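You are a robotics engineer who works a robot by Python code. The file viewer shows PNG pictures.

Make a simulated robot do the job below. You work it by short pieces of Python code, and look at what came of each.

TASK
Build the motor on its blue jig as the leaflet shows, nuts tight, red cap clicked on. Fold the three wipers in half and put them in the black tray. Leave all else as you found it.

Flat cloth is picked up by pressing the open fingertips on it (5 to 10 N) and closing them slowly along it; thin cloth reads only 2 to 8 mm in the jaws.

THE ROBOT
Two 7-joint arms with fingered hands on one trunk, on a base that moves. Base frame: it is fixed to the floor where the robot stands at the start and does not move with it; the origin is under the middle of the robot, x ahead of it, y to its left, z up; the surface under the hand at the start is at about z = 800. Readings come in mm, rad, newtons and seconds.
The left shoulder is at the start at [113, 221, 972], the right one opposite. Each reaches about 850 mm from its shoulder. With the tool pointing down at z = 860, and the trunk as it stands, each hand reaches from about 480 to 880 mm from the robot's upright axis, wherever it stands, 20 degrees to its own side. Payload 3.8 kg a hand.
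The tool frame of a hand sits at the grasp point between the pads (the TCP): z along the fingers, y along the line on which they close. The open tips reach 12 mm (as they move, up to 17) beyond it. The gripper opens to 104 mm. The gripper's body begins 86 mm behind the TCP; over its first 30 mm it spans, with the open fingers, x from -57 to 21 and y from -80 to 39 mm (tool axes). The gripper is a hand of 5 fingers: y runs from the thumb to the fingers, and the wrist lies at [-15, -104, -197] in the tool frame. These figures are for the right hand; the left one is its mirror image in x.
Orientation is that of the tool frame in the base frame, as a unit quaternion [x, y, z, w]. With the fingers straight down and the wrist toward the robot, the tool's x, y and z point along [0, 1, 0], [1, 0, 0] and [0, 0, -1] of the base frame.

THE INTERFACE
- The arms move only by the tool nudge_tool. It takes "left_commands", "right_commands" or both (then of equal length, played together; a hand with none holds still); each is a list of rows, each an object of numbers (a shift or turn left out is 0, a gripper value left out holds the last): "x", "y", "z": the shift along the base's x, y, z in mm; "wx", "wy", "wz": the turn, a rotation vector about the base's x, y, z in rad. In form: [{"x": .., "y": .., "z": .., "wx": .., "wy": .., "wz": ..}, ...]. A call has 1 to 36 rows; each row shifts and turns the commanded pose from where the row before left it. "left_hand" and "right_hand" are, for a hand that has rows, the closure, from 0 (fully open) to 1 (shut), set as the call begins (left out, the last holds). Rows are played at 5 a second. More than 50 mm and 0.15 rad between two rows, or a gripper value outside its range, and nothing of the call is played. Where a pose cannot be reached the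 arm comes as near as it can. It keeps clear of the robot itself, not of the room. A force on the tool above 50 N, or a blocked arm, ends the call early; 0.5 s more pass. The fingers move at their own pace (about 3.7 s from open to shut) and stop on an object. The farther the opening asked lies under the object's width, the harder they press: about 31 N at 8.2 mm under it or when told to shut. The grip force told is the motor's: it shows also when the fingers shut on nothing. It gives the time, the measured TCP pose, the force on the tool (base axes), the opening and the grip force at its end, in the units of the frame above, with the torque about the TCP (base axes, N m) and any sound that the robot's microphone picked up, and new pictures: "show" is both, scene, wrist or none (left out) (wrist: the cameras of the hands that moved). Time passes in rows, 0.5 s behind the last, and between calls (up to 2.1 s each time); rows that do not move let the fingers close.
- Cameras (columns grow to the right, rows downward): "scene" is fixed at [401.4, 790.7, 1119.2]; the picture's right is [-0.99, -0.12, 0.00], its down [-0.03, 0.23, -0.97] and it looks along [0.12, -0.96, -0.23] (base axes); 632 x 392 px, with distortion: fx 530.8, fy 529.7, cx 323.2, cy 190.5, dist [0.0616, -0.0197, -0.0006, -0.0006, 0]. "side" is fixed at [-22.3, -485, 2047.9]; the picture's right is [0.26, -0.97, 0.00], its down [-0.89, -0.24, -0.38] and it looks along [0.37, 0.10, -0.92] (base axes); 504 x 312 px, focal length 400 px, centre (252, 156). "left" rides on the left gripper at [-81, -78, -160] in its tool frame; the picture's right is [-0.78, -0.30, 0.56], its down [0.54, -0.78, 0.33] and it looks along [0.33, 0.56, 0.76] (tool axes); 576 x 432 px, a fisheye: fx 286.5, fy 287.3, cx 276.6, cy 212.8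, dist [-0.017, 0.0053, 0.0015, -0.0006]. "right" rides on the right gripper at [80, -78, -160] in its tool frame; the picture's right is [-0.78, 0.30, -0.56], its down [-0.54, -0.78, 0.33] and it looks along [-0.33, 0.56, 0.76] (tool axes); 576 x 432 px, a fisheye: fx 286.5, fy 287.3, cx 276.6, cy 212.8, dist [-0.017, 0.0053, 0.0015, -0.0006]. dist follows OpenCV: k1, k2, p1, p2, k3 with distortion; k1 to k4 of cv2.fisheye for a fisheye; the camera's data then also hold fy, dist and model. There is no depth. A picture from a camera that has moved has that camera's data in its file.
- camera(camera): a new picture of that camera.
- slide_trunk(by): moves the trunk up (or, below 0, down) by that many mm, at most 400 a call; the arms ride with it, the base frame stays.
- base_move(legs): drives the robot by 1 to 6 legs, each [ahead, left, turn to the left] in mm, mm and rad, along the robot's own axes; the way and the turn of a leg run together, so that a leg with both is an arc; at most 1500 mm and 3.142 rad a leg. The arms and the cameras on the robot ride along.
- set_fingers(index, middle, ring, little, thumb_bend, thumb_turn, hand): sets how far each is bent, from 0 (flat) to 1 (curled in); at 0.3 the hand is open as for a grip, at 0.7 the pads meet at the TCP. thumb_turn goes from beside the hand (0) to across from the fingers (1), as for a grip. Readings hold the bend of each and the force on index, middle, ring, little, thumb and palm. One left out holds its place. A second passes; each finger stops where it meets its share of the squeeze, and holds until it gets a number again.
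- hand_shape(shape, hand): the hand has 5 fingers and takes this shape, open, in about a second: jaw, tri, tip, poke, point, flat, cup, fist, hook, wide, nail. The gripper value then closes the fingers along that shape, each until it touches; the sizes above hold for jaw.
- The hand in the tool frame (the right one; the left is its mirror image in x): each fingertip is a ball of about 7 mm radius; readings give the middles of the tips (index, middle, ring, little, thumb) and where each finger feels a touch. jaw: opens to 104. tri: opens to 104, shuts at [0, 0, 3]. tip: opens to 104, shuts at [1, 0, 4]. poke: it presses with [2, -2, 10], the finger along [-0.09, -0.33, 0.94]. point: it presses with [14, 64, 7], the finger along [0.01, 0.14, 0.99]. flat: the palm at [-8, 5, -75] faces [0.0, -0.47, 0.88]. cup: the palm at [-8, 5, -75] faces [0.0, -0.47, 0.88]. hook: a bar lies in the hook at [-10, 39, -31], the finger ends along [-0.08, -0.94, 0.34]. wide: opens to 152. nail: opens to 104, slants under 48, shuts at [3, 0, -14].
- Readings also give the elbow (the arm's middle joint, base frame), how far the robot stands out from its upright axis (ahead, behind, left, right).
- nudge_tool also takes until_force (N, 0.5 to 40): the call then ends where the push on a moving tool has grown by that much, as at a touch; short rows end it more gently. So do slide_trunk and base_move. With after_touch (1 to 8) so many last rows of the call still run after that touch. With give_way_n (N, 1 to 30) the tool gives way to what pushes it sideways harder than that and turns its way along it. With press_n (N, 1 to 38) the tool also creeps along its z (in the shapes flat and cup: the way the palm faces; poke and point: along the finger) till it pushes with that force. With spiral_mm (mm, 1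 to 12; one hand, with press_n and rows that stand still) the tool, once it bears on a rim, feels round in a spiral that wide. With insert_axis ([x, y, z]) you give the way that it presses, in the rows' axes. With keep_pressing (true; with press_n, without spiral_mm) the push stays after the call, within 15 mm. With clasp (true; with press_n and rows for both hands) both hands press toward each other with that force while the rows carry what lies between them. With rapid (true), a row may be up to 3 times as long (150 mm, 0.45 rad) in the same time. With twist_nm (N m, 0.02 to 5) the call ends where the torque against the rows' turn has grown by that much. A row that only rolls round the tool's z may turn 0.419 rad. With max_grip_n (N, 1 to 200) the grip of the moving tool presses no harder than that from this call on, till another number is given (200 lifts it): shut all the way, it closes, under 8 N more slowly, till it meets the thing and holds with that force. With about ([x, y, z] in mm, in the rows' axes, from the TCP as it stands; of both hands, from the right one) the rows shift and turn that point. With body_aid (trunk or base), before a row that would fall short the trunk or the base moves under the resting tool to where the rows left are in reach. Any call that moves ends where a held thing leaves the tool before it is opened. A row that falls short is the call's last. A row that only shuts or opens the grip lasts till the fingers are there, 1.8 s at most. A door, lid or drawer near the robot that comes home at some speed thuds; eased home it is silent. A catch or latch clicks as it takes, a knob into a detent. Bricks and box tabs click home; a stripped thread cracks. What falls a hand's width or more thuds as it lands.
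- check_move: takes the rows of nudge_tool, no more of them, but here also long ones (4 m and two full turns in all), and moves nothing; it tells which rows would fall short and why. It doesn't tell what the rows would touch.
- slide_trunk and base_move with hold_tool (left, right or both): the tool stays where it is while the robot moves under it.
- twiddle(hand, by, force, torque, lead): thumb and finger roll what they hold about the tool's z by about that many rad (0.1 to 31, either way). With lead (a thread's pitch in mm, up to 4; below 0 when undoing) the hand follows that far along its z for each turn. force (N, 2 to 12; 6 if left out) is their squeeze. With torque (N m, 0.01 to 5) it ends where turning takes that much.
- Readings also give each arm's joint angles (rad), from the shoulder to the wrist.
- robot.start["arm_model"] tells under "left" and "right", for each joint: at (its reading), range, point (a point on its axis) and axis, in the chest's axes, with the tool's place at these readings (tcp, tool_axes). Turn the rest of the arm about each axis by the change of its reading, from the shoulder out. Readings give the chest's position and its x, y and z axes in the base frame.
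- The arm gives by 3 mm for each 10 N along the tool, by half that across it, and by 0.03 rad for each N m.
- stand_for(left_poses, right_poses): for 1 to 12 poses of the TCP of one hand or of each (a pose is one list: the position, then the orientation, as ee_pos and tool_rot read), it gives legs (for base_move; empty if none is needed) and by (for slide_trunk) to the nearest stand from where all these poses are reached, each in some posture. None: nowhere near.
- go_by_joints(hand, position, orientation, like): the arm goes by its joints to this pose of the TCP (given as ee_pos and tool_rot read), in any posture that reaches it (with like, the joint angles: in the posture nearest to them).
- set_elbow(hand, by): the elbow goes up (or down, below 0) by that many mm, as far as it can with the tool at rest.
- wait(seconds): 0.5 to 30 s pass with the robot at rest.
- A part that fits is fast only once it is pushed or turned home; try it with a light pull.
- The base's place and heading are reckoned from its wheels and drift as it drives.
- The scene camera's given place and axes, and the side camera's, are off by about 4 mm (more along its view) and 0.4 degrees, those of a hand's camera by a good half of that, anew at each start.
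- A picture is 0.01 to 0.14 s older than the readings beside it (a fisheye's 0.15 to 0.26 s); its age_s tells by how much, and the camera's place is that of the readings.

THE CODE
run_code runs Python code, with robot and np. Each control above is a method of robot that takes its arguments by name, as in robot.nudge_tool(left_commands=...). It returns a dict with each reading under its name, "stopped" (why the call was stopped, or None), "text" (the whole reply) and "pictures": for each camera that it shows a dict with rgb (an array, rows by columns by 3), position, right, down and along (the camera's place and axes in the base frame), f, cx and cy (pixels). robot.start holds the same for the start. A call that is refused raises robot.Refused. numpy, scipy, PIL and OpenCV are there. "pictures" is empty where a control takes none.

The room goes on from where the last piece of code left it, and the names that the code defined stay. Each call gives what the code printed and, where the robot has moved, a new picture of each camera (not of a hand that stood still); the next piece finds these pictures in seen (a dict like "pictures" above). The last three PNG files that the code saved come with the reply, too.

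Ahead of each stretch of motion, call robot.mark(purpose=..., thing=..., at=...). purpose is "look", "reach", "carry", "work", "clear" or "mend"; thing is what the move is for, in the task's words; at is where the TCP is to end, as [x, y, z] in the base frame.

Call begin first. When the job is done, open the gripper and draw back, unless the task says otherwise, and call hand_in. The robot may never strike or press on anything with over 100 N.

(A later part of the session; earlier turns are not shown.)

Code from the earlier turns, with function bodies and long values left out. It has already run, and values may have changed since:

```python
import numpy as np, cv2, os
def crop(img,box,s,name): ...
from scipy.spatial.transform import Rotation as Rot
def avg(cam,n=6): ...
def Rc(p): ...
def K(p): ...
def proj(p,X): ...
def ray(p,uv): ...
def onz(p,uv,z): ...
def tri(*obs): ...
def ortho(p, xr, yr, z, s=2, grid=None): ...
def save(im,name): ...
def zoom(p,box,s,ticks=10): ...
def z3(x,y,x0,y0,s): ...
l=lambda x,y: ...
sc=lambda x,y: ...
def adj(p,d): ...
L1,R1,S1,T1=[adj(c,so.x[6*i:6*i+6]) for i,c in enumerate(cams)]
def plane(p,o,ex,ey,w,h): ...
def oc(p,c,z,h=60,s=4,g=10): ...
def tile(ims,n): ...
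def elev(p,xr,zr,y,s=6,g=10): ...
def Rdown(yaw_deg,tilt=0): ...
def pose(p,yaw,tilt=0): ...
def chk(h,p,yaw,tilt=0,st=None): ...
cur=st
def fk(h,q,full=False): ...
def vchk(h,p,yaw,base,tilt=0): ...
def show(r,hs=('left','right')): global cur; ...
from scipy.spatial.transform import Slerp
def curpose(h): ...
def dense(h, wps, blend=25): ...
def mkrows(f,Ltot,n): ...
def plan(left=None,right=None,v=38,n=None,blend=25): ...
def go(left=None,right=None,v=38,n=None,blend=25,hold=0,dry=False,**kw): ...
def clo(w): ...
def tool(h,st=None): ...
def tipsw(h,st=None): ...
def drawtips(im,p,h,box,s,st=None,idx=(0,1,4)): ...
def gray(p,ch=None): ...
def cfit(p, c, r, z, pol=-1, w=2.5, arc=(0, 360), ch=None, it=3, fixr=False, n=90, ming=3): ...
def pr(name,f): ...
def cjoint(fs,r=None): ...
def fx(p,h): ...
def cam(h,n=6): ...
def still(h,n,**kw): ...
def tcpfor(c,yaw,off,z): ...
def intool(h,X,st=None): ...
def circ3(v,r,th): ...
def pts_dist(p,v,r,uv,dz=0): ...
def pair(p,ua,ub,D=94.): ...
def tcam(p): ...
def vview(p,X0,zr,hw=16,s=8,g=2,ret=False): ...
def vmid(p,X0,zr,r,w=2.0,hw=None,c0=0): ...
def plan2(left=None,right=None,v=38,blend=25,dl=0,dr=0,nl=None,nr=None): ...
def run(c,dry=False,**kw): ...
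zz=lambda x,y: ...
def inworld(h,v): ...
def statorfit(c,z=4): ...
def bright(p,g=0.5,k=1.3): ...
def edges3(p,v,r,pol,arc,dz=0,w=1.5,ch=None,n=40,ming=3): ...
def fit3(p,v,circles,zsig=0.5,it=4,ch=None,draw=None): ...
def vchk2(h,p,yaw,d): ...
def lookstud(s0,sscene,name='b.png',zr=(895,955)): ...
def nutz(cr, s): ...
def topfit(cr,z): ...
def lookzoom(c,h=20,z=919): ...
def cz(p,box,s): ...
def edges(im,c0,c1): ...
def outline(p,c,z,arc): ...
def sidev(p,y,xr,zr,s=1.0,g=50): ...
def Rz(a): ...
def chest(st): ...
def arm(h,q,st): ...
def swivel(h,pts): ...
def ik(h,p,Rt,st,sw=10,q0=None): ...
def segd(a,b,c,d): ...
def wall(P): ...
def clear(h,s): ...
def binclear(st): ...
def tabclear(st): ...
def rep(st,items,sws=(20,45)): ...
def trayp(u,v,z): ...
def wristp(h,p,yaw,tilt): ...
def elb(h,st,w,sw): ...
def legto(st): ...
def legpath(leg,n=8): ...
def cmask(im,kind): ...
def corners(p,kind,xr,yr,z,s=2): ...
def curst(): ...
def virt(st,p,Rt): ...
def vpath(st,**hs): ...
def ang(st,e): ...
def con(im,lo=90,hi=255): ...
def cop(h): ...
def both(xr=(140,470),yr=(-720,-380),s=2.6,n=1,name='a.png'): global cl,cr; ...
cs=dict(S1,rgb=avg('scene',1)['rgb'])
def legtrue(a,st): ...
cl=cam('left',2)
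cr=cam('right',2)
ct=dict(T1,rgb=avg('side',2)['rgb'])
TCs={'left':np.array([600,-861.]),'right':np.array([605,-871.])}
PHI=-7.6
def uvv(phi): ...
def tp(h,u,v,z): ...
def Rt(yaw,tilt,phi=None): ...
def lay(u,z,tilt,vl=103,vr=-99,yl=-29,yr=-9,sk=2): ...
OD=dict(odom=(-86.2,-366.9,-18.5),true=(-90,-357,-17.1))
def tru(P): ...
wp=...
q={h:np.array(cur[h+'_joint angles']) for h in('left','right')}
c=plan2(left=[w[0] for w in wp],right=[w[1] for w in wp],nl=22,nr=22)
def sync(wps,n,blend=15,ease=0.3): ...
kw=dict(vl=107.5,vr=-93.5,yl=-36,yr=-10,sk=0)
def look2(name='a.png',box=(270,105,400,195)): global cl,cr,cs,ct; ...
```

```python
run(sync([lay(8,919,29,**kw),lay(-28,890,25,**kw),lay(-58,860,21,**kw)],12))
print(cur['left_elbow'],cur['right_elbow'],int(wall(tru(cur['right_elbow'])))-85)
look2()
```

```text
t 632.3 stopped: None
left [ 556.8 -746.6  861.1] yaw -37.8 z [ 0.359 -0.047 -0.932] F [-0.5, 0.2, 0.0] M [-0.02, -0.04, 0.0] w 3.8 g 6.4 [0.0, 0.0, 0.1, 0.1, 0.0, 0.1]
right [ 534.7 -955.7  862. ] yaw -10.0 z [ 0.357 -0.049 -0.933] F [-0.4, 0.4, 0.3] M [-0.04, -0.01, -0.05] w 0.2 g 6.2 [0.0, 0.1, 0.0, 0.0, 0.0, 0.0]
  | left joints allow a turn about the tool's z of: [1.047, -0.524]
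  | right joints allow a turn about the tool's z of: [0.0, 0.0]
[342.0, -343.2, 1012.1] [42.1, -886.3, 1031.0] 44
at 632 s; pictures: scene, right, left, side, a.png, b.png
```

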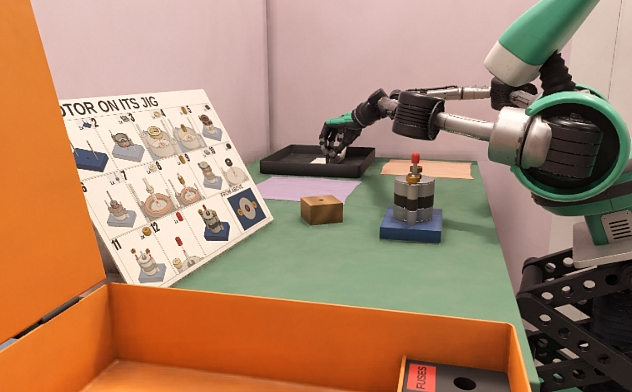

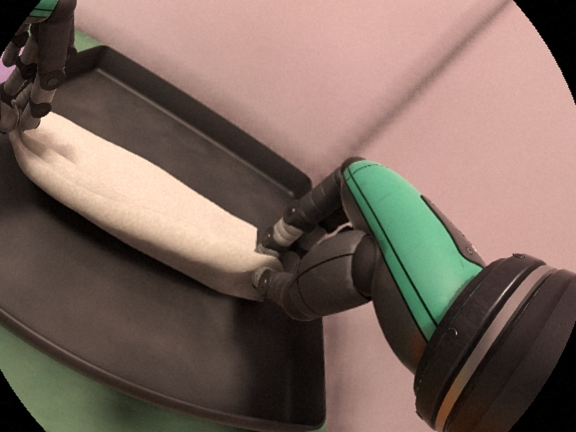

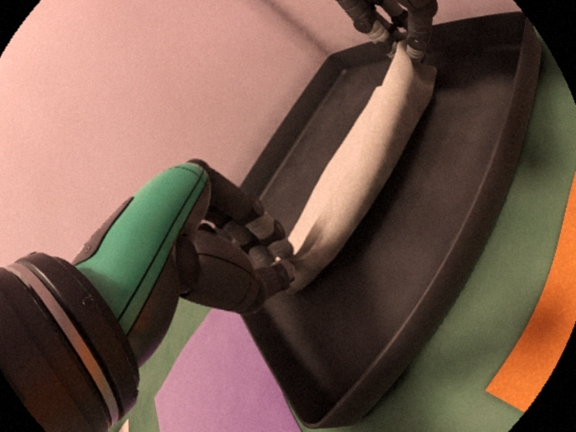

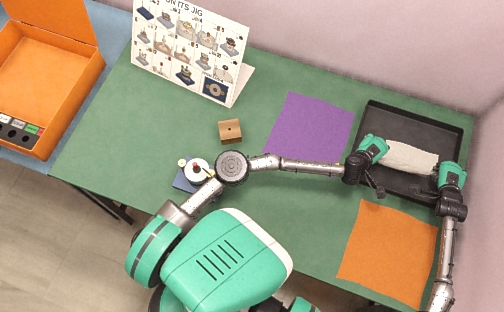

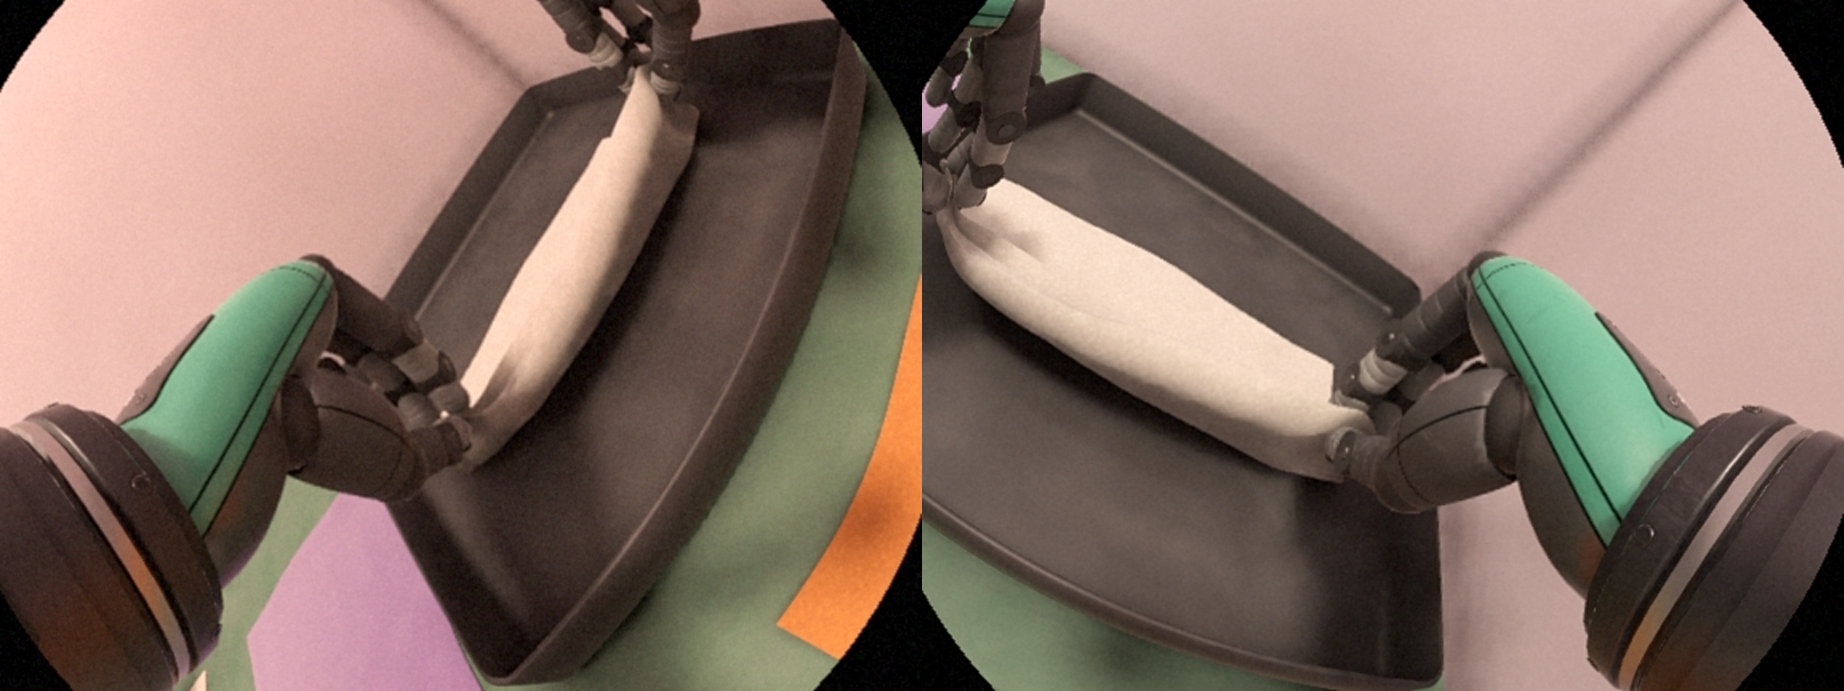

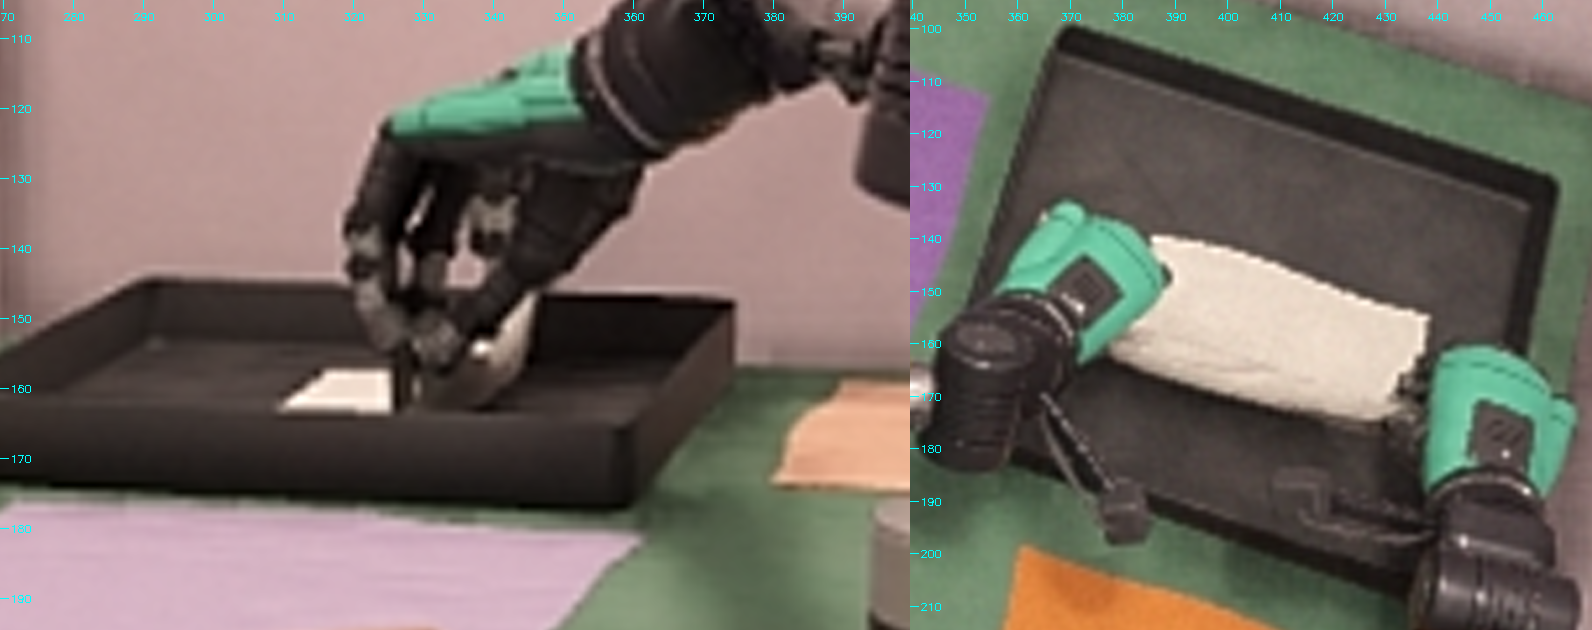

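```python
run(sync([lay(-80,842,17,**kw),lay(-98,827,13,**kw)],6),until_force=4)
print(cur['right_elbow'],int(wall(tru(cur['right_elbow'])))-85)
look2()
```

```text
t 635.0 stopped: None
left [ 516.2 -741.7  827.2] yaw -36.6 z [ 0.222 -0.032 -0.975] F [-0.2, 0.3, 0.1] M [-0.06, -0.05, -0.01] w 3.8 g 6.3 [0.0, 0.0, 0.0, 0.0, 0.1, 0.0]
right [ 495.8 -950.6  829.5] yaw -10.5 z [ 0.222 -0.034 -0.974] F [-0.2, 0.3, 0.5] M [-0.03, 0.02, -0.03] w 0.2 g 5.9 [0.0, 0.0, 0.1, 0.0, 0.1, 0.0]
  | left joints allow a turn about the tool's z of: [1.222, -0.698]
  | right joints allow a turn about the tool's z of: [1.745, -1.047]
[23.9, -892.0, 1026.8] 36
at 635 s; pictures: scene, right, left, side, a.png, b.png
```

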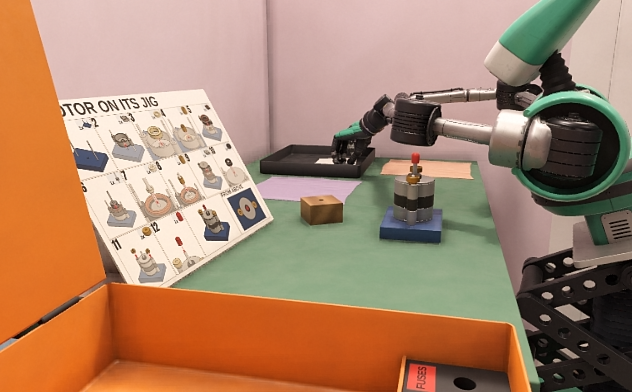

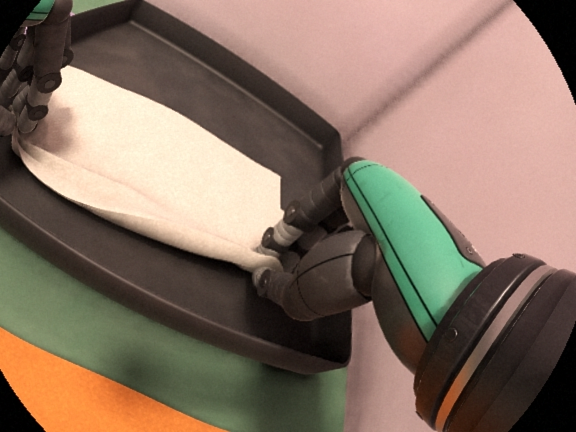

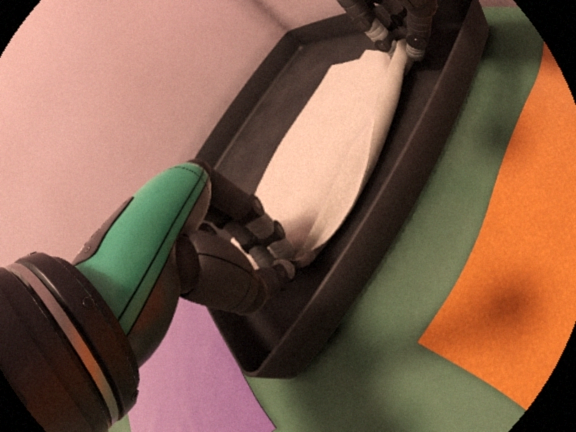

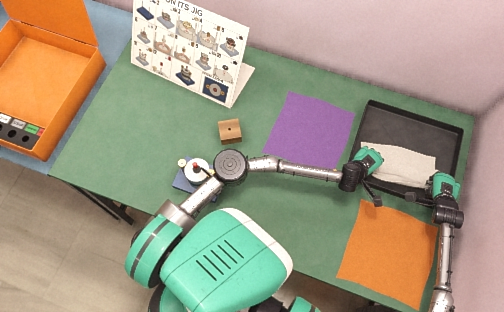

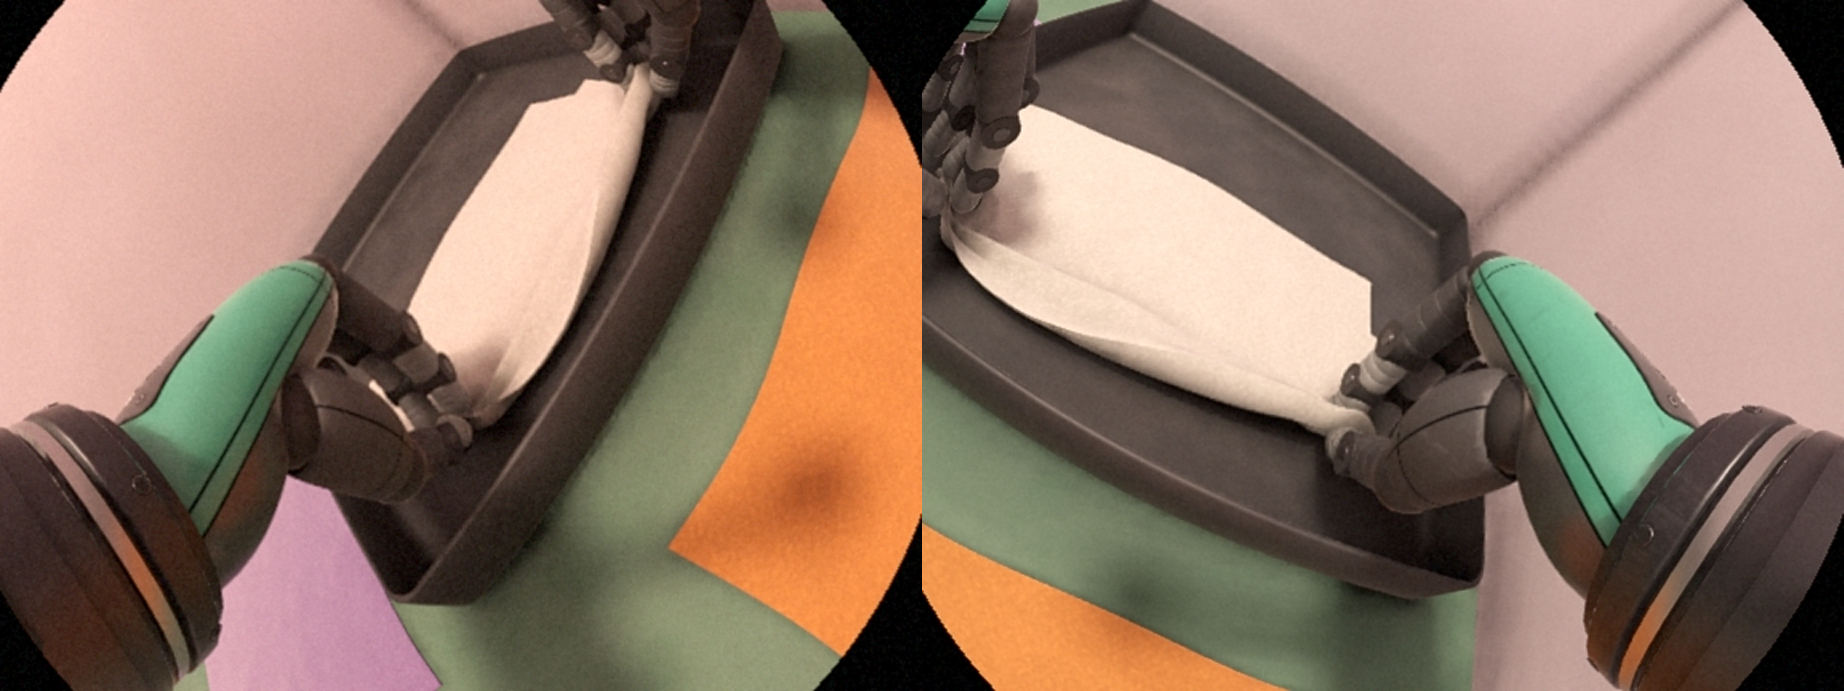

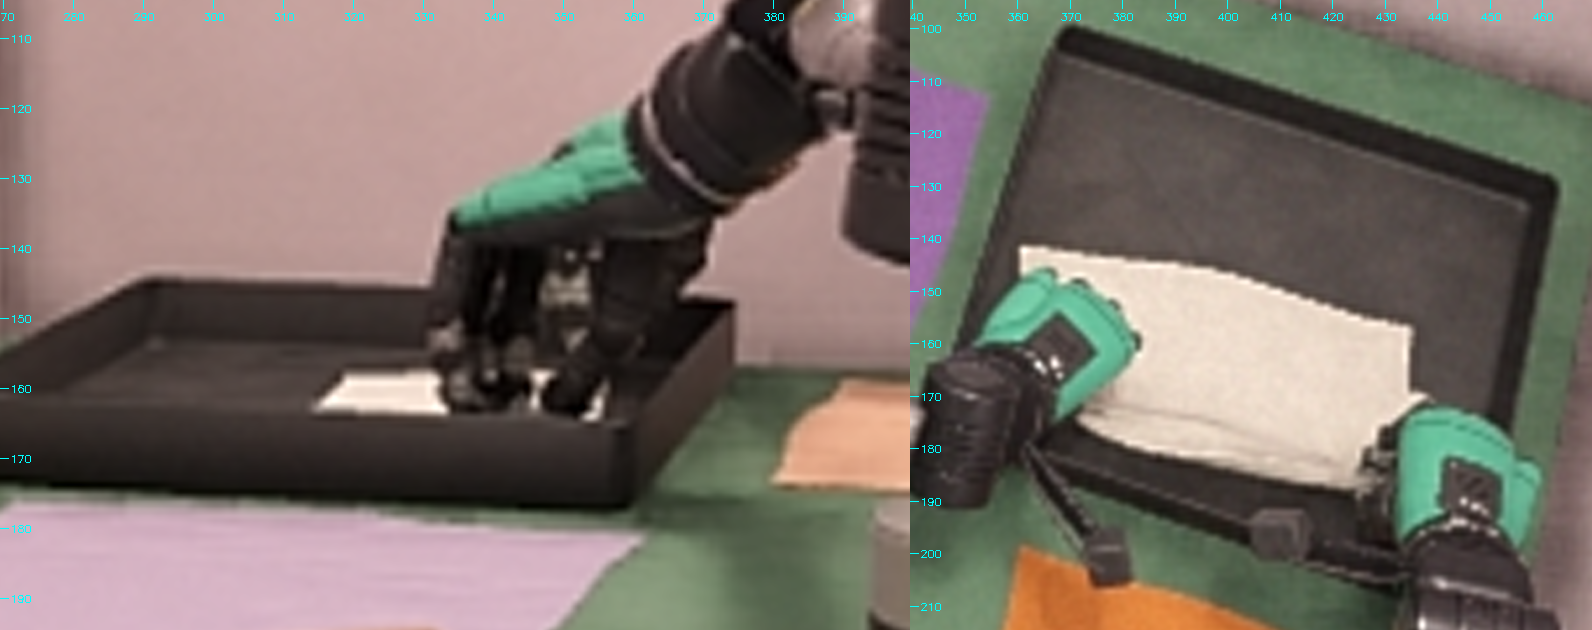

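```python
robot.mark(purpose='clear',thing='white wiper',at=[float(x) for x in tp('right',-85,-80,900)])
c=sync([lay(-108,836,10,**kw),lay(-112,856,6,**kw),lay(-85,905,6,vl=112,vr=-85,yl=-33,yr=-8,sk=0)],10)
for k in c: c[k]=[{'x':0}]*2+c[k]
run(c,left_hand=clo(26),right_hand=clo(26))
print(cur['right_elbow'],int(wall(tru(cur['right_elbow'])))-85)
look2()
def trayview(n=2,name='c.png',s=2.2):
    global cl,cr,ct
    cl=cam('left',n); cr=cam('right',n); ct=dict(T1,rgb=avg('side',4)['rgb']); ims=[]
    for p_,c_,ph,z in((cl,TCs['left'],PHI,807),(cr,TCs['right'],PHI,809),(ct,np.array([610,-839.]),-6,807)):
        a,b=uvv(ph); us=110-(np.arange(int(280*s))+.5)/s; vs=175-(np.arange(int(350*s))+.5)/s; Vv,Uu=np.meshgrid(vs,us)
        uv=proj(p_,np.c_[c_+Uu.ravel()[:,None]*a+Vv.ravel()[:,None]*b,np.full(Uu.size,z)]).astype(np.float32)
        im=cv2.remap(p_['rgb'],uv[:,0].reshape(Uu.shape),uv[:,1].reshape(Uu.shape),cv2.INTER_CUBIC); ov=im.copy()
        for u in range(-150,101,50): cv2.line(ov,(0,int((110-u)*s)),(im.shape[1],int((110-u)*s)),(0,255,255),1)
        for v in range(-150,151,50): cv2.line(ov,(int((175-v)*s),0),(int((175-v)*s),im.shape[0]),(0,255,255),1)
        im=cv2.addWeighted(im,.75,ov,.25,0)
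        for u in range(-150,101,50): cv2.putText(im,str(u),(2,int((110-u)*s)-2),0,.4,(255,255,0),1)
        for v in range(-150,151,50): cv2.putText(im,str(v),(int((175-v)*s)+2,12),0,.4,(255,255,0),1)
        ims.append(im)
    save(np.vstack([np.hstack(ims[:2]),np.hstack([ims[2],np.zeros_like(ims[2])])]),name)
trayview()
```

```text
t 638.6 stopped: None
left [ 531.2 -738.9  904.9] yaw -33.0 z [ 0.102 -0.008 -0.995] F [-0.2, 0.4, -0.1] M [-0.06, -0.03, -0.03] w 26.6 g 0.1 [0.0, 0.1, 0.0, 0.1, 0.0, 0.1]
right [ 509.4 -944.5  907.1] yaw -8.2 z [ 0.097 -0.006 -0.995] F [-0.5, 0.2, -0.1] M [-0.03, -0.09, -0.03] w 25.4 g 0.3 [0.0, 0.0, 0.0, 0.0, 0.0, 0.0]
  | left joints allow a turn about the tool's z of: [0.873, -0.349]
  | right joints allow a turn about the tool's z of: [1.222, -0.698]
[66.1, -868.9, 1057.0] 64
at 639 s; pictures: scene, right, left, side, a.png, b.png, c.png
```

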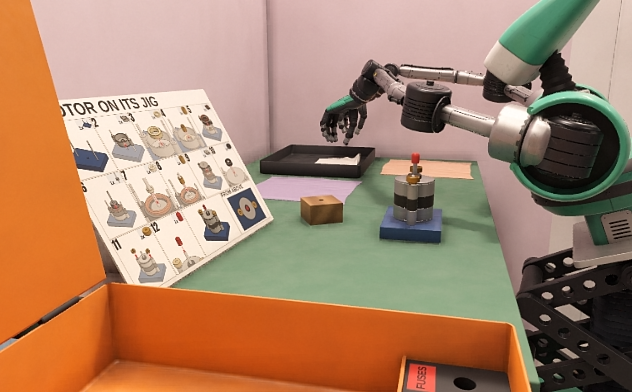

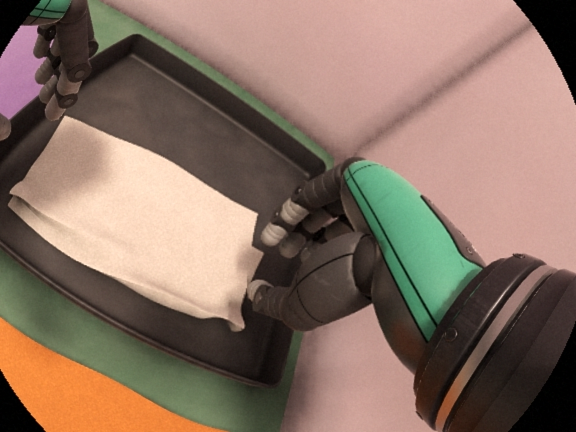

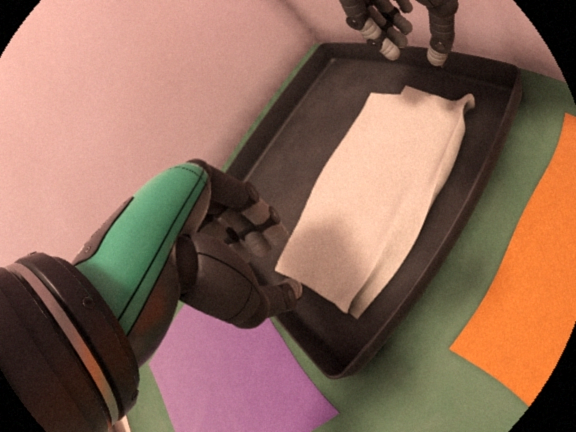

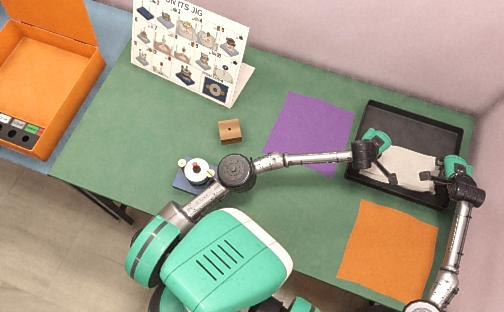

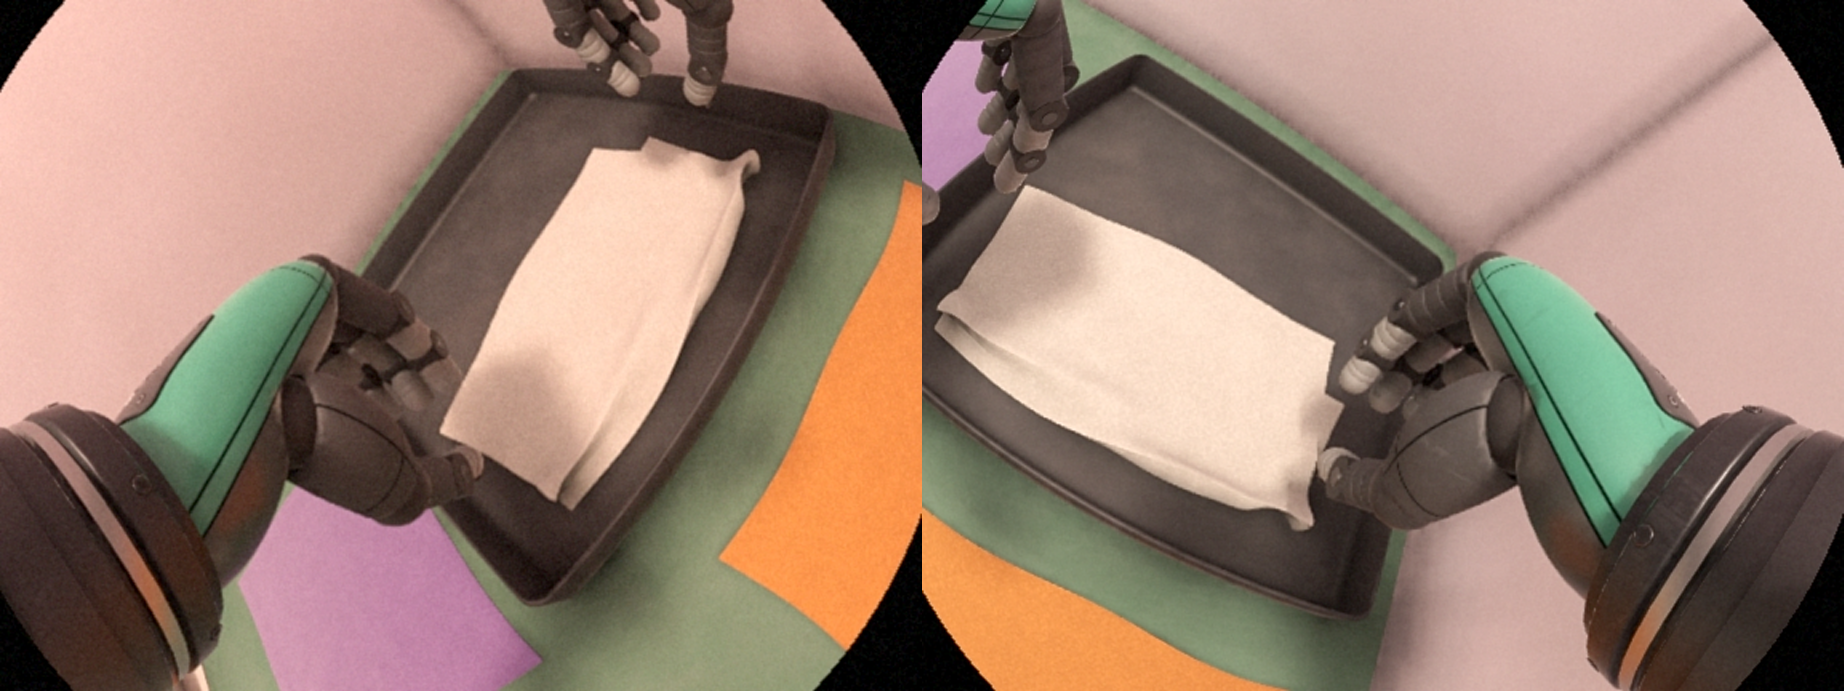

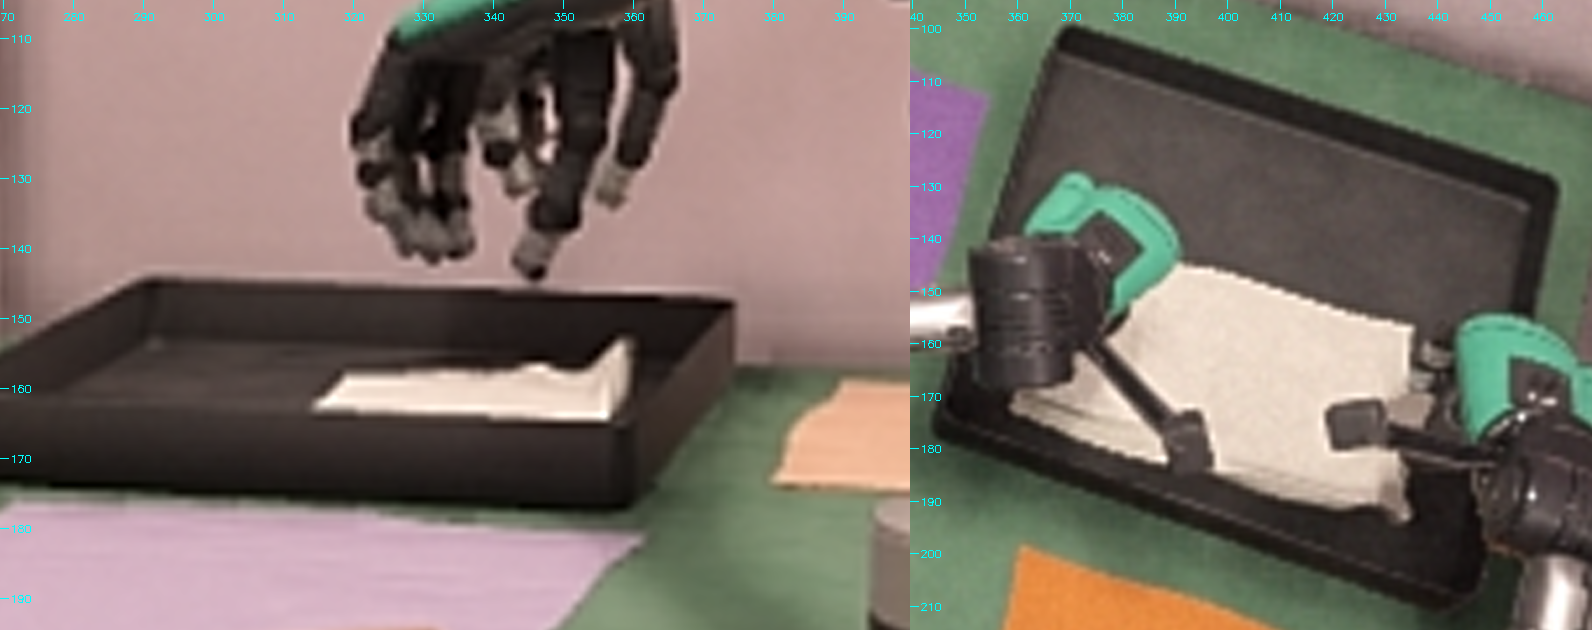

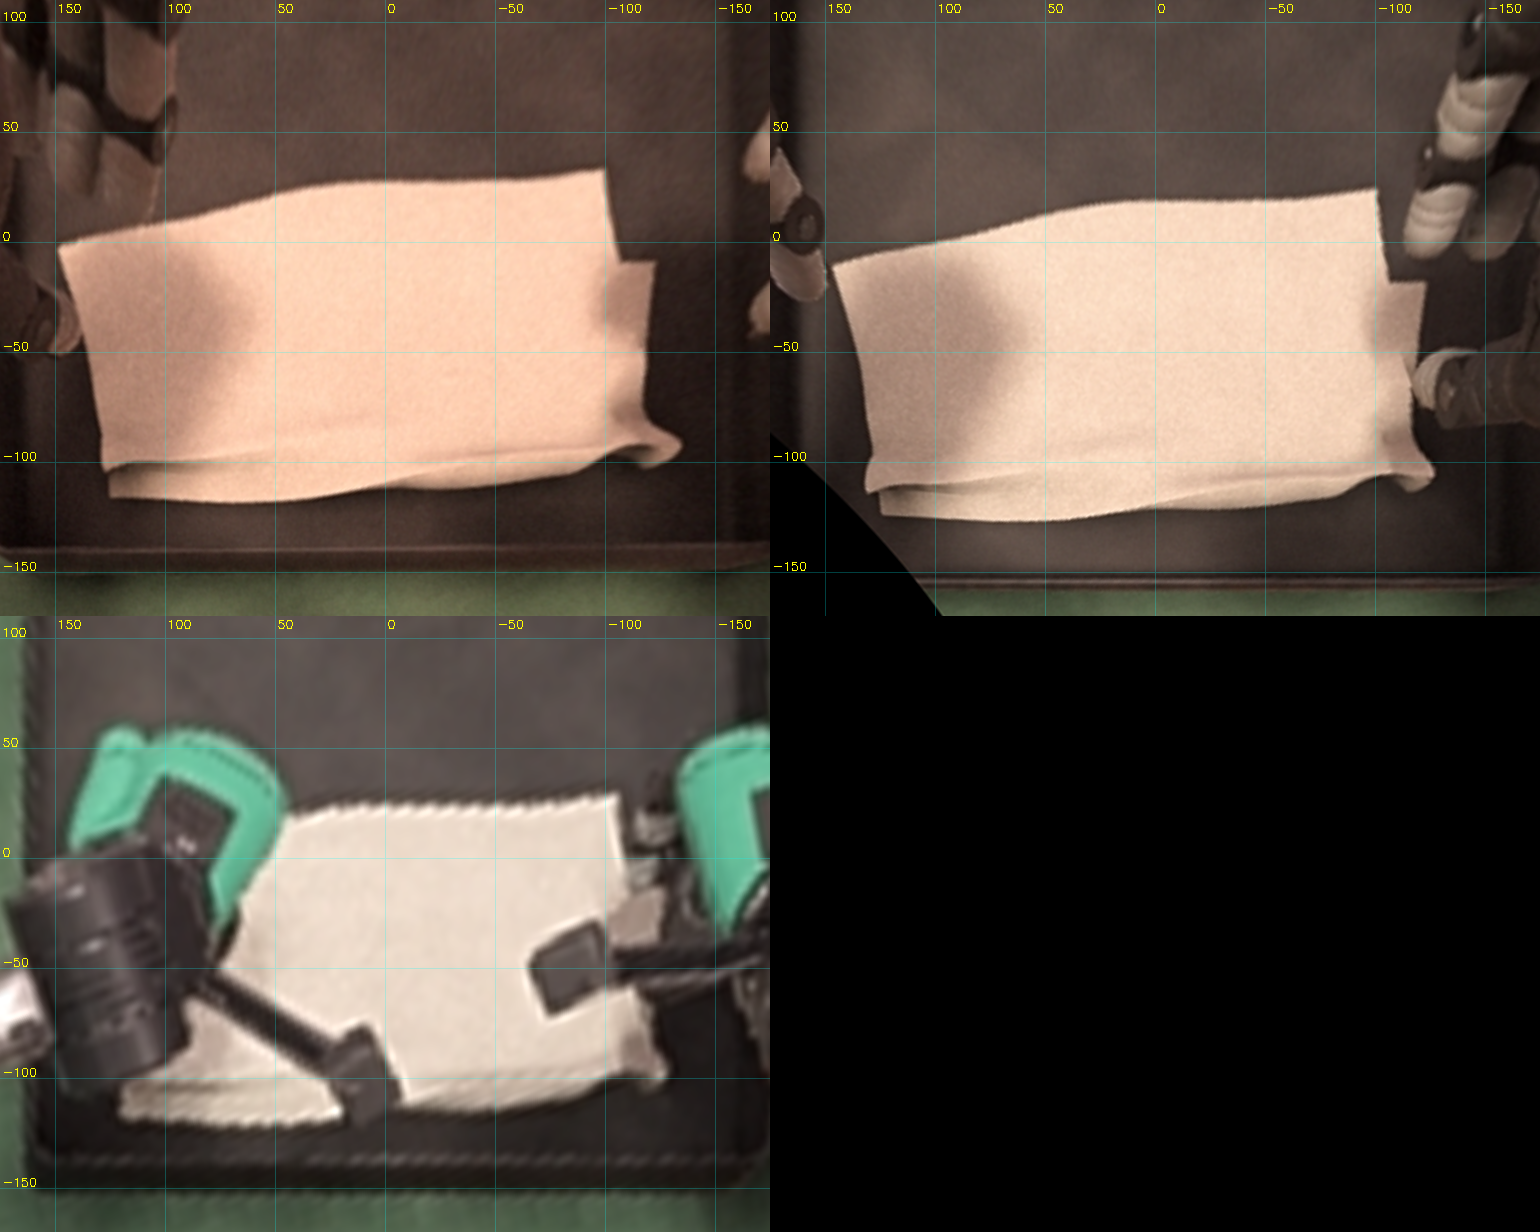

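```python
cl=cam('left',10); cr=cam('right',10); cs=dict(S1,rgb=avg('scene',10)['rgb'])
def con2(p,box,s,lo=40,hi=250,g=1.0):
    im=cv2.resize(p['rgb'][box[1]:box[3],box[0]:box[2]],None,fx=s,fy=s,interpolation=cv2.INTER_LANCZOS4).astype(float)
    return (((im-lo)/(hi-lo)).clip(0,1)**g*255).astype(np.uint8)
save(np.hstack([con2(cr,(170,200,290,340),6,g=1.6),con2(cl,(355,70,495,210),6,g=1.6)]),'a.png')
save(np.hstack([con2(cr,(0,105,140,245),6,g=1.6),con2(cl,(265,200,405,340),6,g=1.6)]),'b.png')
def loc(im): 
    g=cv2.cvtColor(im,cv2.COLOR_RGB2GRAY).astype(float); return np.dstack([(128+6*(gaussian_filter(g,1.5)-gaussian_filter(g,14))).clip(0,255).astype(np.uint8)]*3)
from scipy.ndimage import gaussian_filter
save(np.vstack([loc(ortho(cr,(460,660),(-1020,-700),809,4)),]),'c.png')
```

```text
at 639 s; pictures: a.png, b.png, c.png
```

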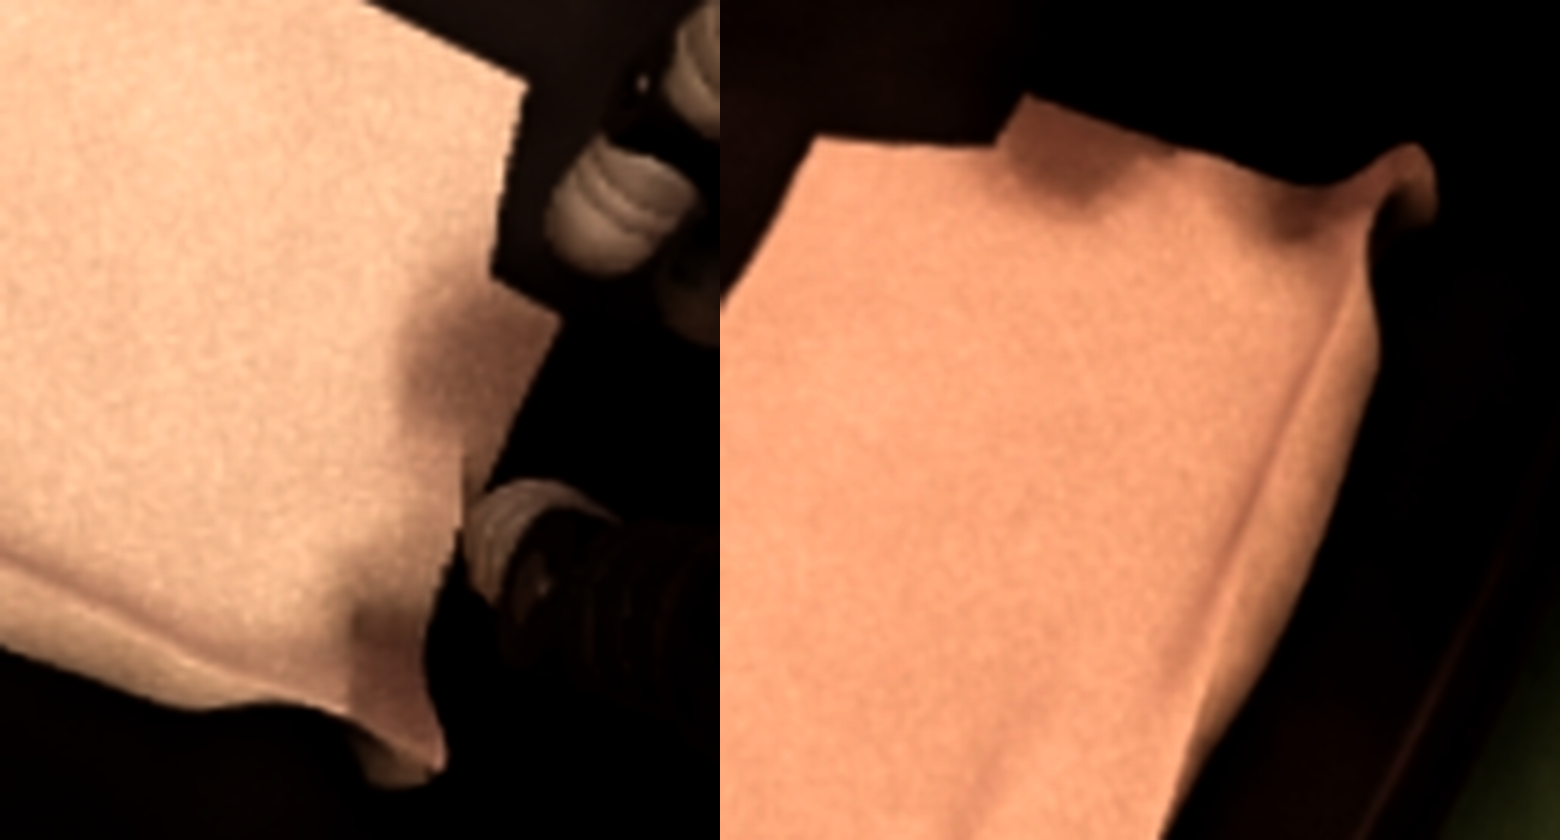

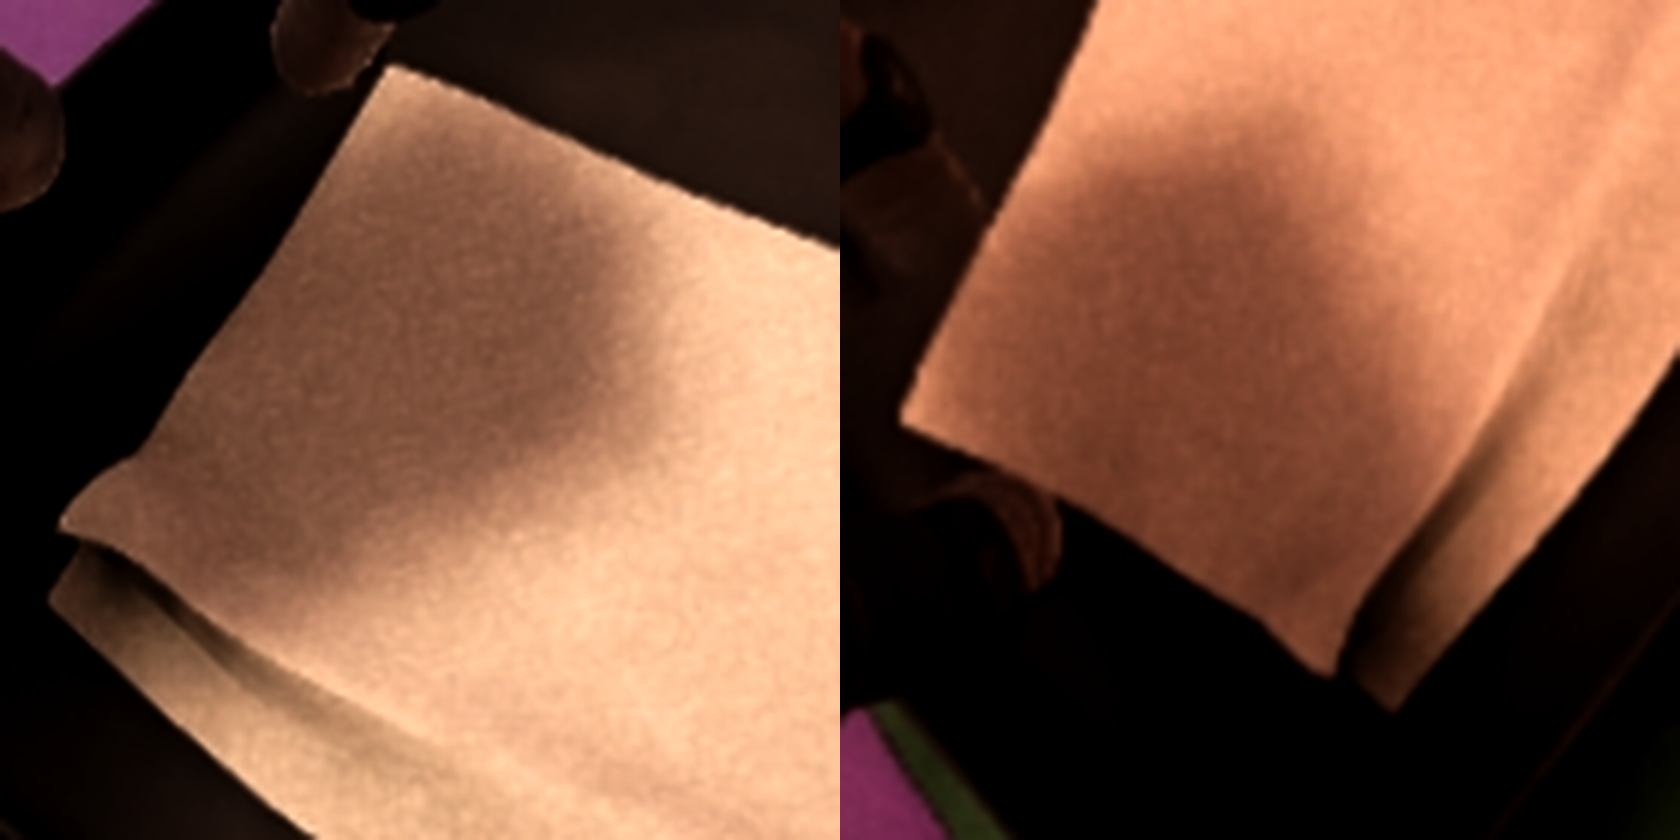

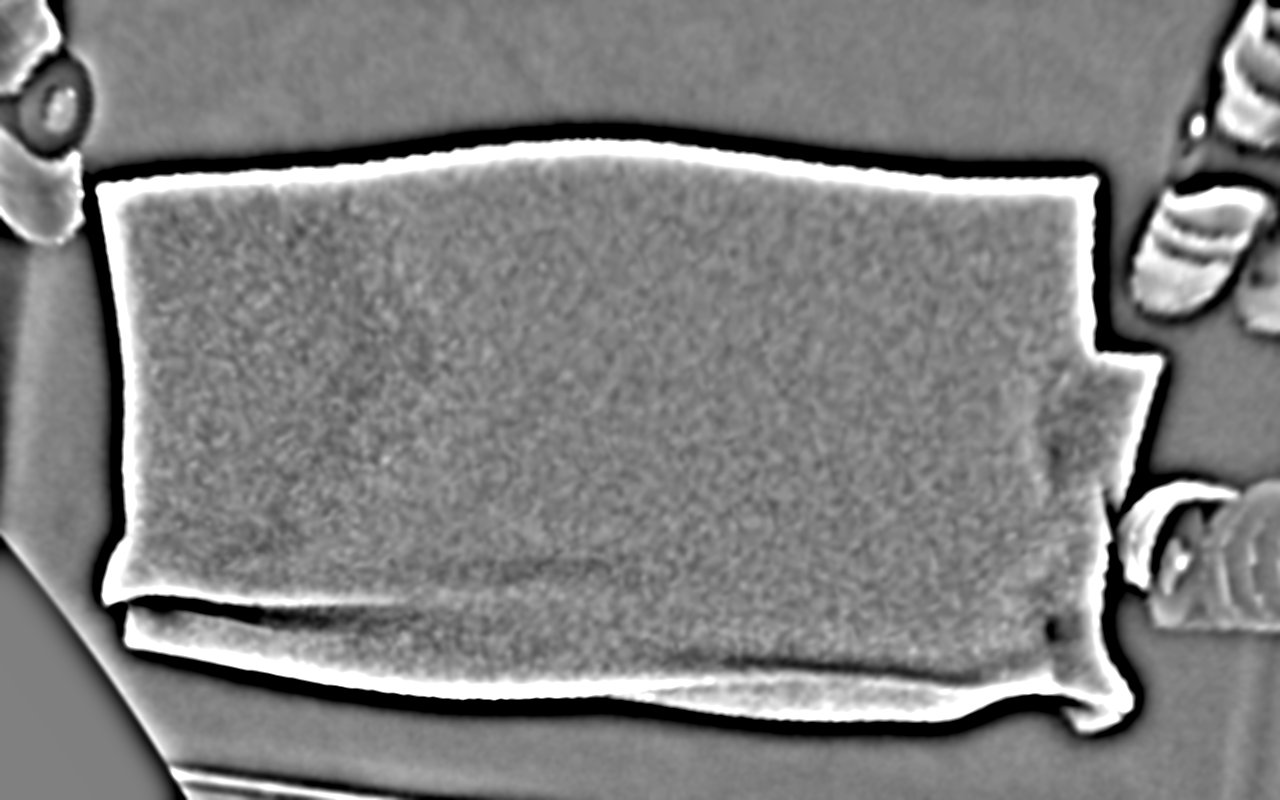

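```python
robot.mark(purpose='mend',thing='white wiper',at=[float(x) for x in tp('right',-106,-90,818)])
go(right=[(tp('right',-72,-88,870),Rt(-9,3)),(tp('right',-70,-88,826),Rt(-9,3))],n=7,blend=15,right_hand=clo(2),max_grip_n=4)
r=still('right',6,press_n=2.5)
print(cur['right_fingertips'])
a,b=uvv(PHI)
r=show(robot.nudge_tool(right_commands=[dict(x=float(-3*a[0]),y=float(-3*a[1]))]*5,press_n=2.5),['right'])
print(cur['right_elbow'],int(wall(tru(cur['right_elbow'])))-85)
trayview(1)
```

```text
t 641.0 stopped: None
right [ 524.7 -948.2  828.6] yaw -8.9 z [ 0.056 -0.013 -0.998] F [-0.5, 0.1, 0.1] M [-0.01, -0.05, -0.01] w 0.0 g 3.1 [0.0, 0.0, 0.0, 0.0, 0.0, 0.1]
  | right joints allow a turn about the tool's z of: [1.222, -0.524]
t 642.5 stopped: None
right [ 525.1 -947.9  822.9] yaw -8.8 z [ 0.054 -0.011 -0.998] F [-0.5, 0.2, 0.3] M [-0.03, -0.05, -0.02] w 0.0 g 4.5 [0.0, 0.0, 0.0, 0.1, 0.0, 0.1]
  | left_mean force: [-0.23, 0.3, -0.04]
  | right_mean force: [-0.39, 0.2, 0.31]
  | right joints allow a turn about the tool's z of: [1.222, -0.524]
[[7.4, 2.4, 4.0], [-11.0, 1.7, 3.5], [-26.5, 0.0, -0.2], [-42.6, 1.6, -12.8], [0.2, -6.2, 3.0]]
t 644.0 stopped: None
right [ 510.8 -945.4  819.7] yaw -8.8 z [ 0.056 -0.013 -0.998] F [0.3, 0.3, 2.7] M [-0.04, -0.05, -0.02] w 0.0 g 4.6 [0.0, 0.0, 0.0, 0.0, 0.0, 0.1]
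  | right joints allow a turn about the tool's z of: [1.396, -0.698]
[72.9, -872.9, 1033.1] 61
at 644 s; pictures: scene, right, side, c.png
```

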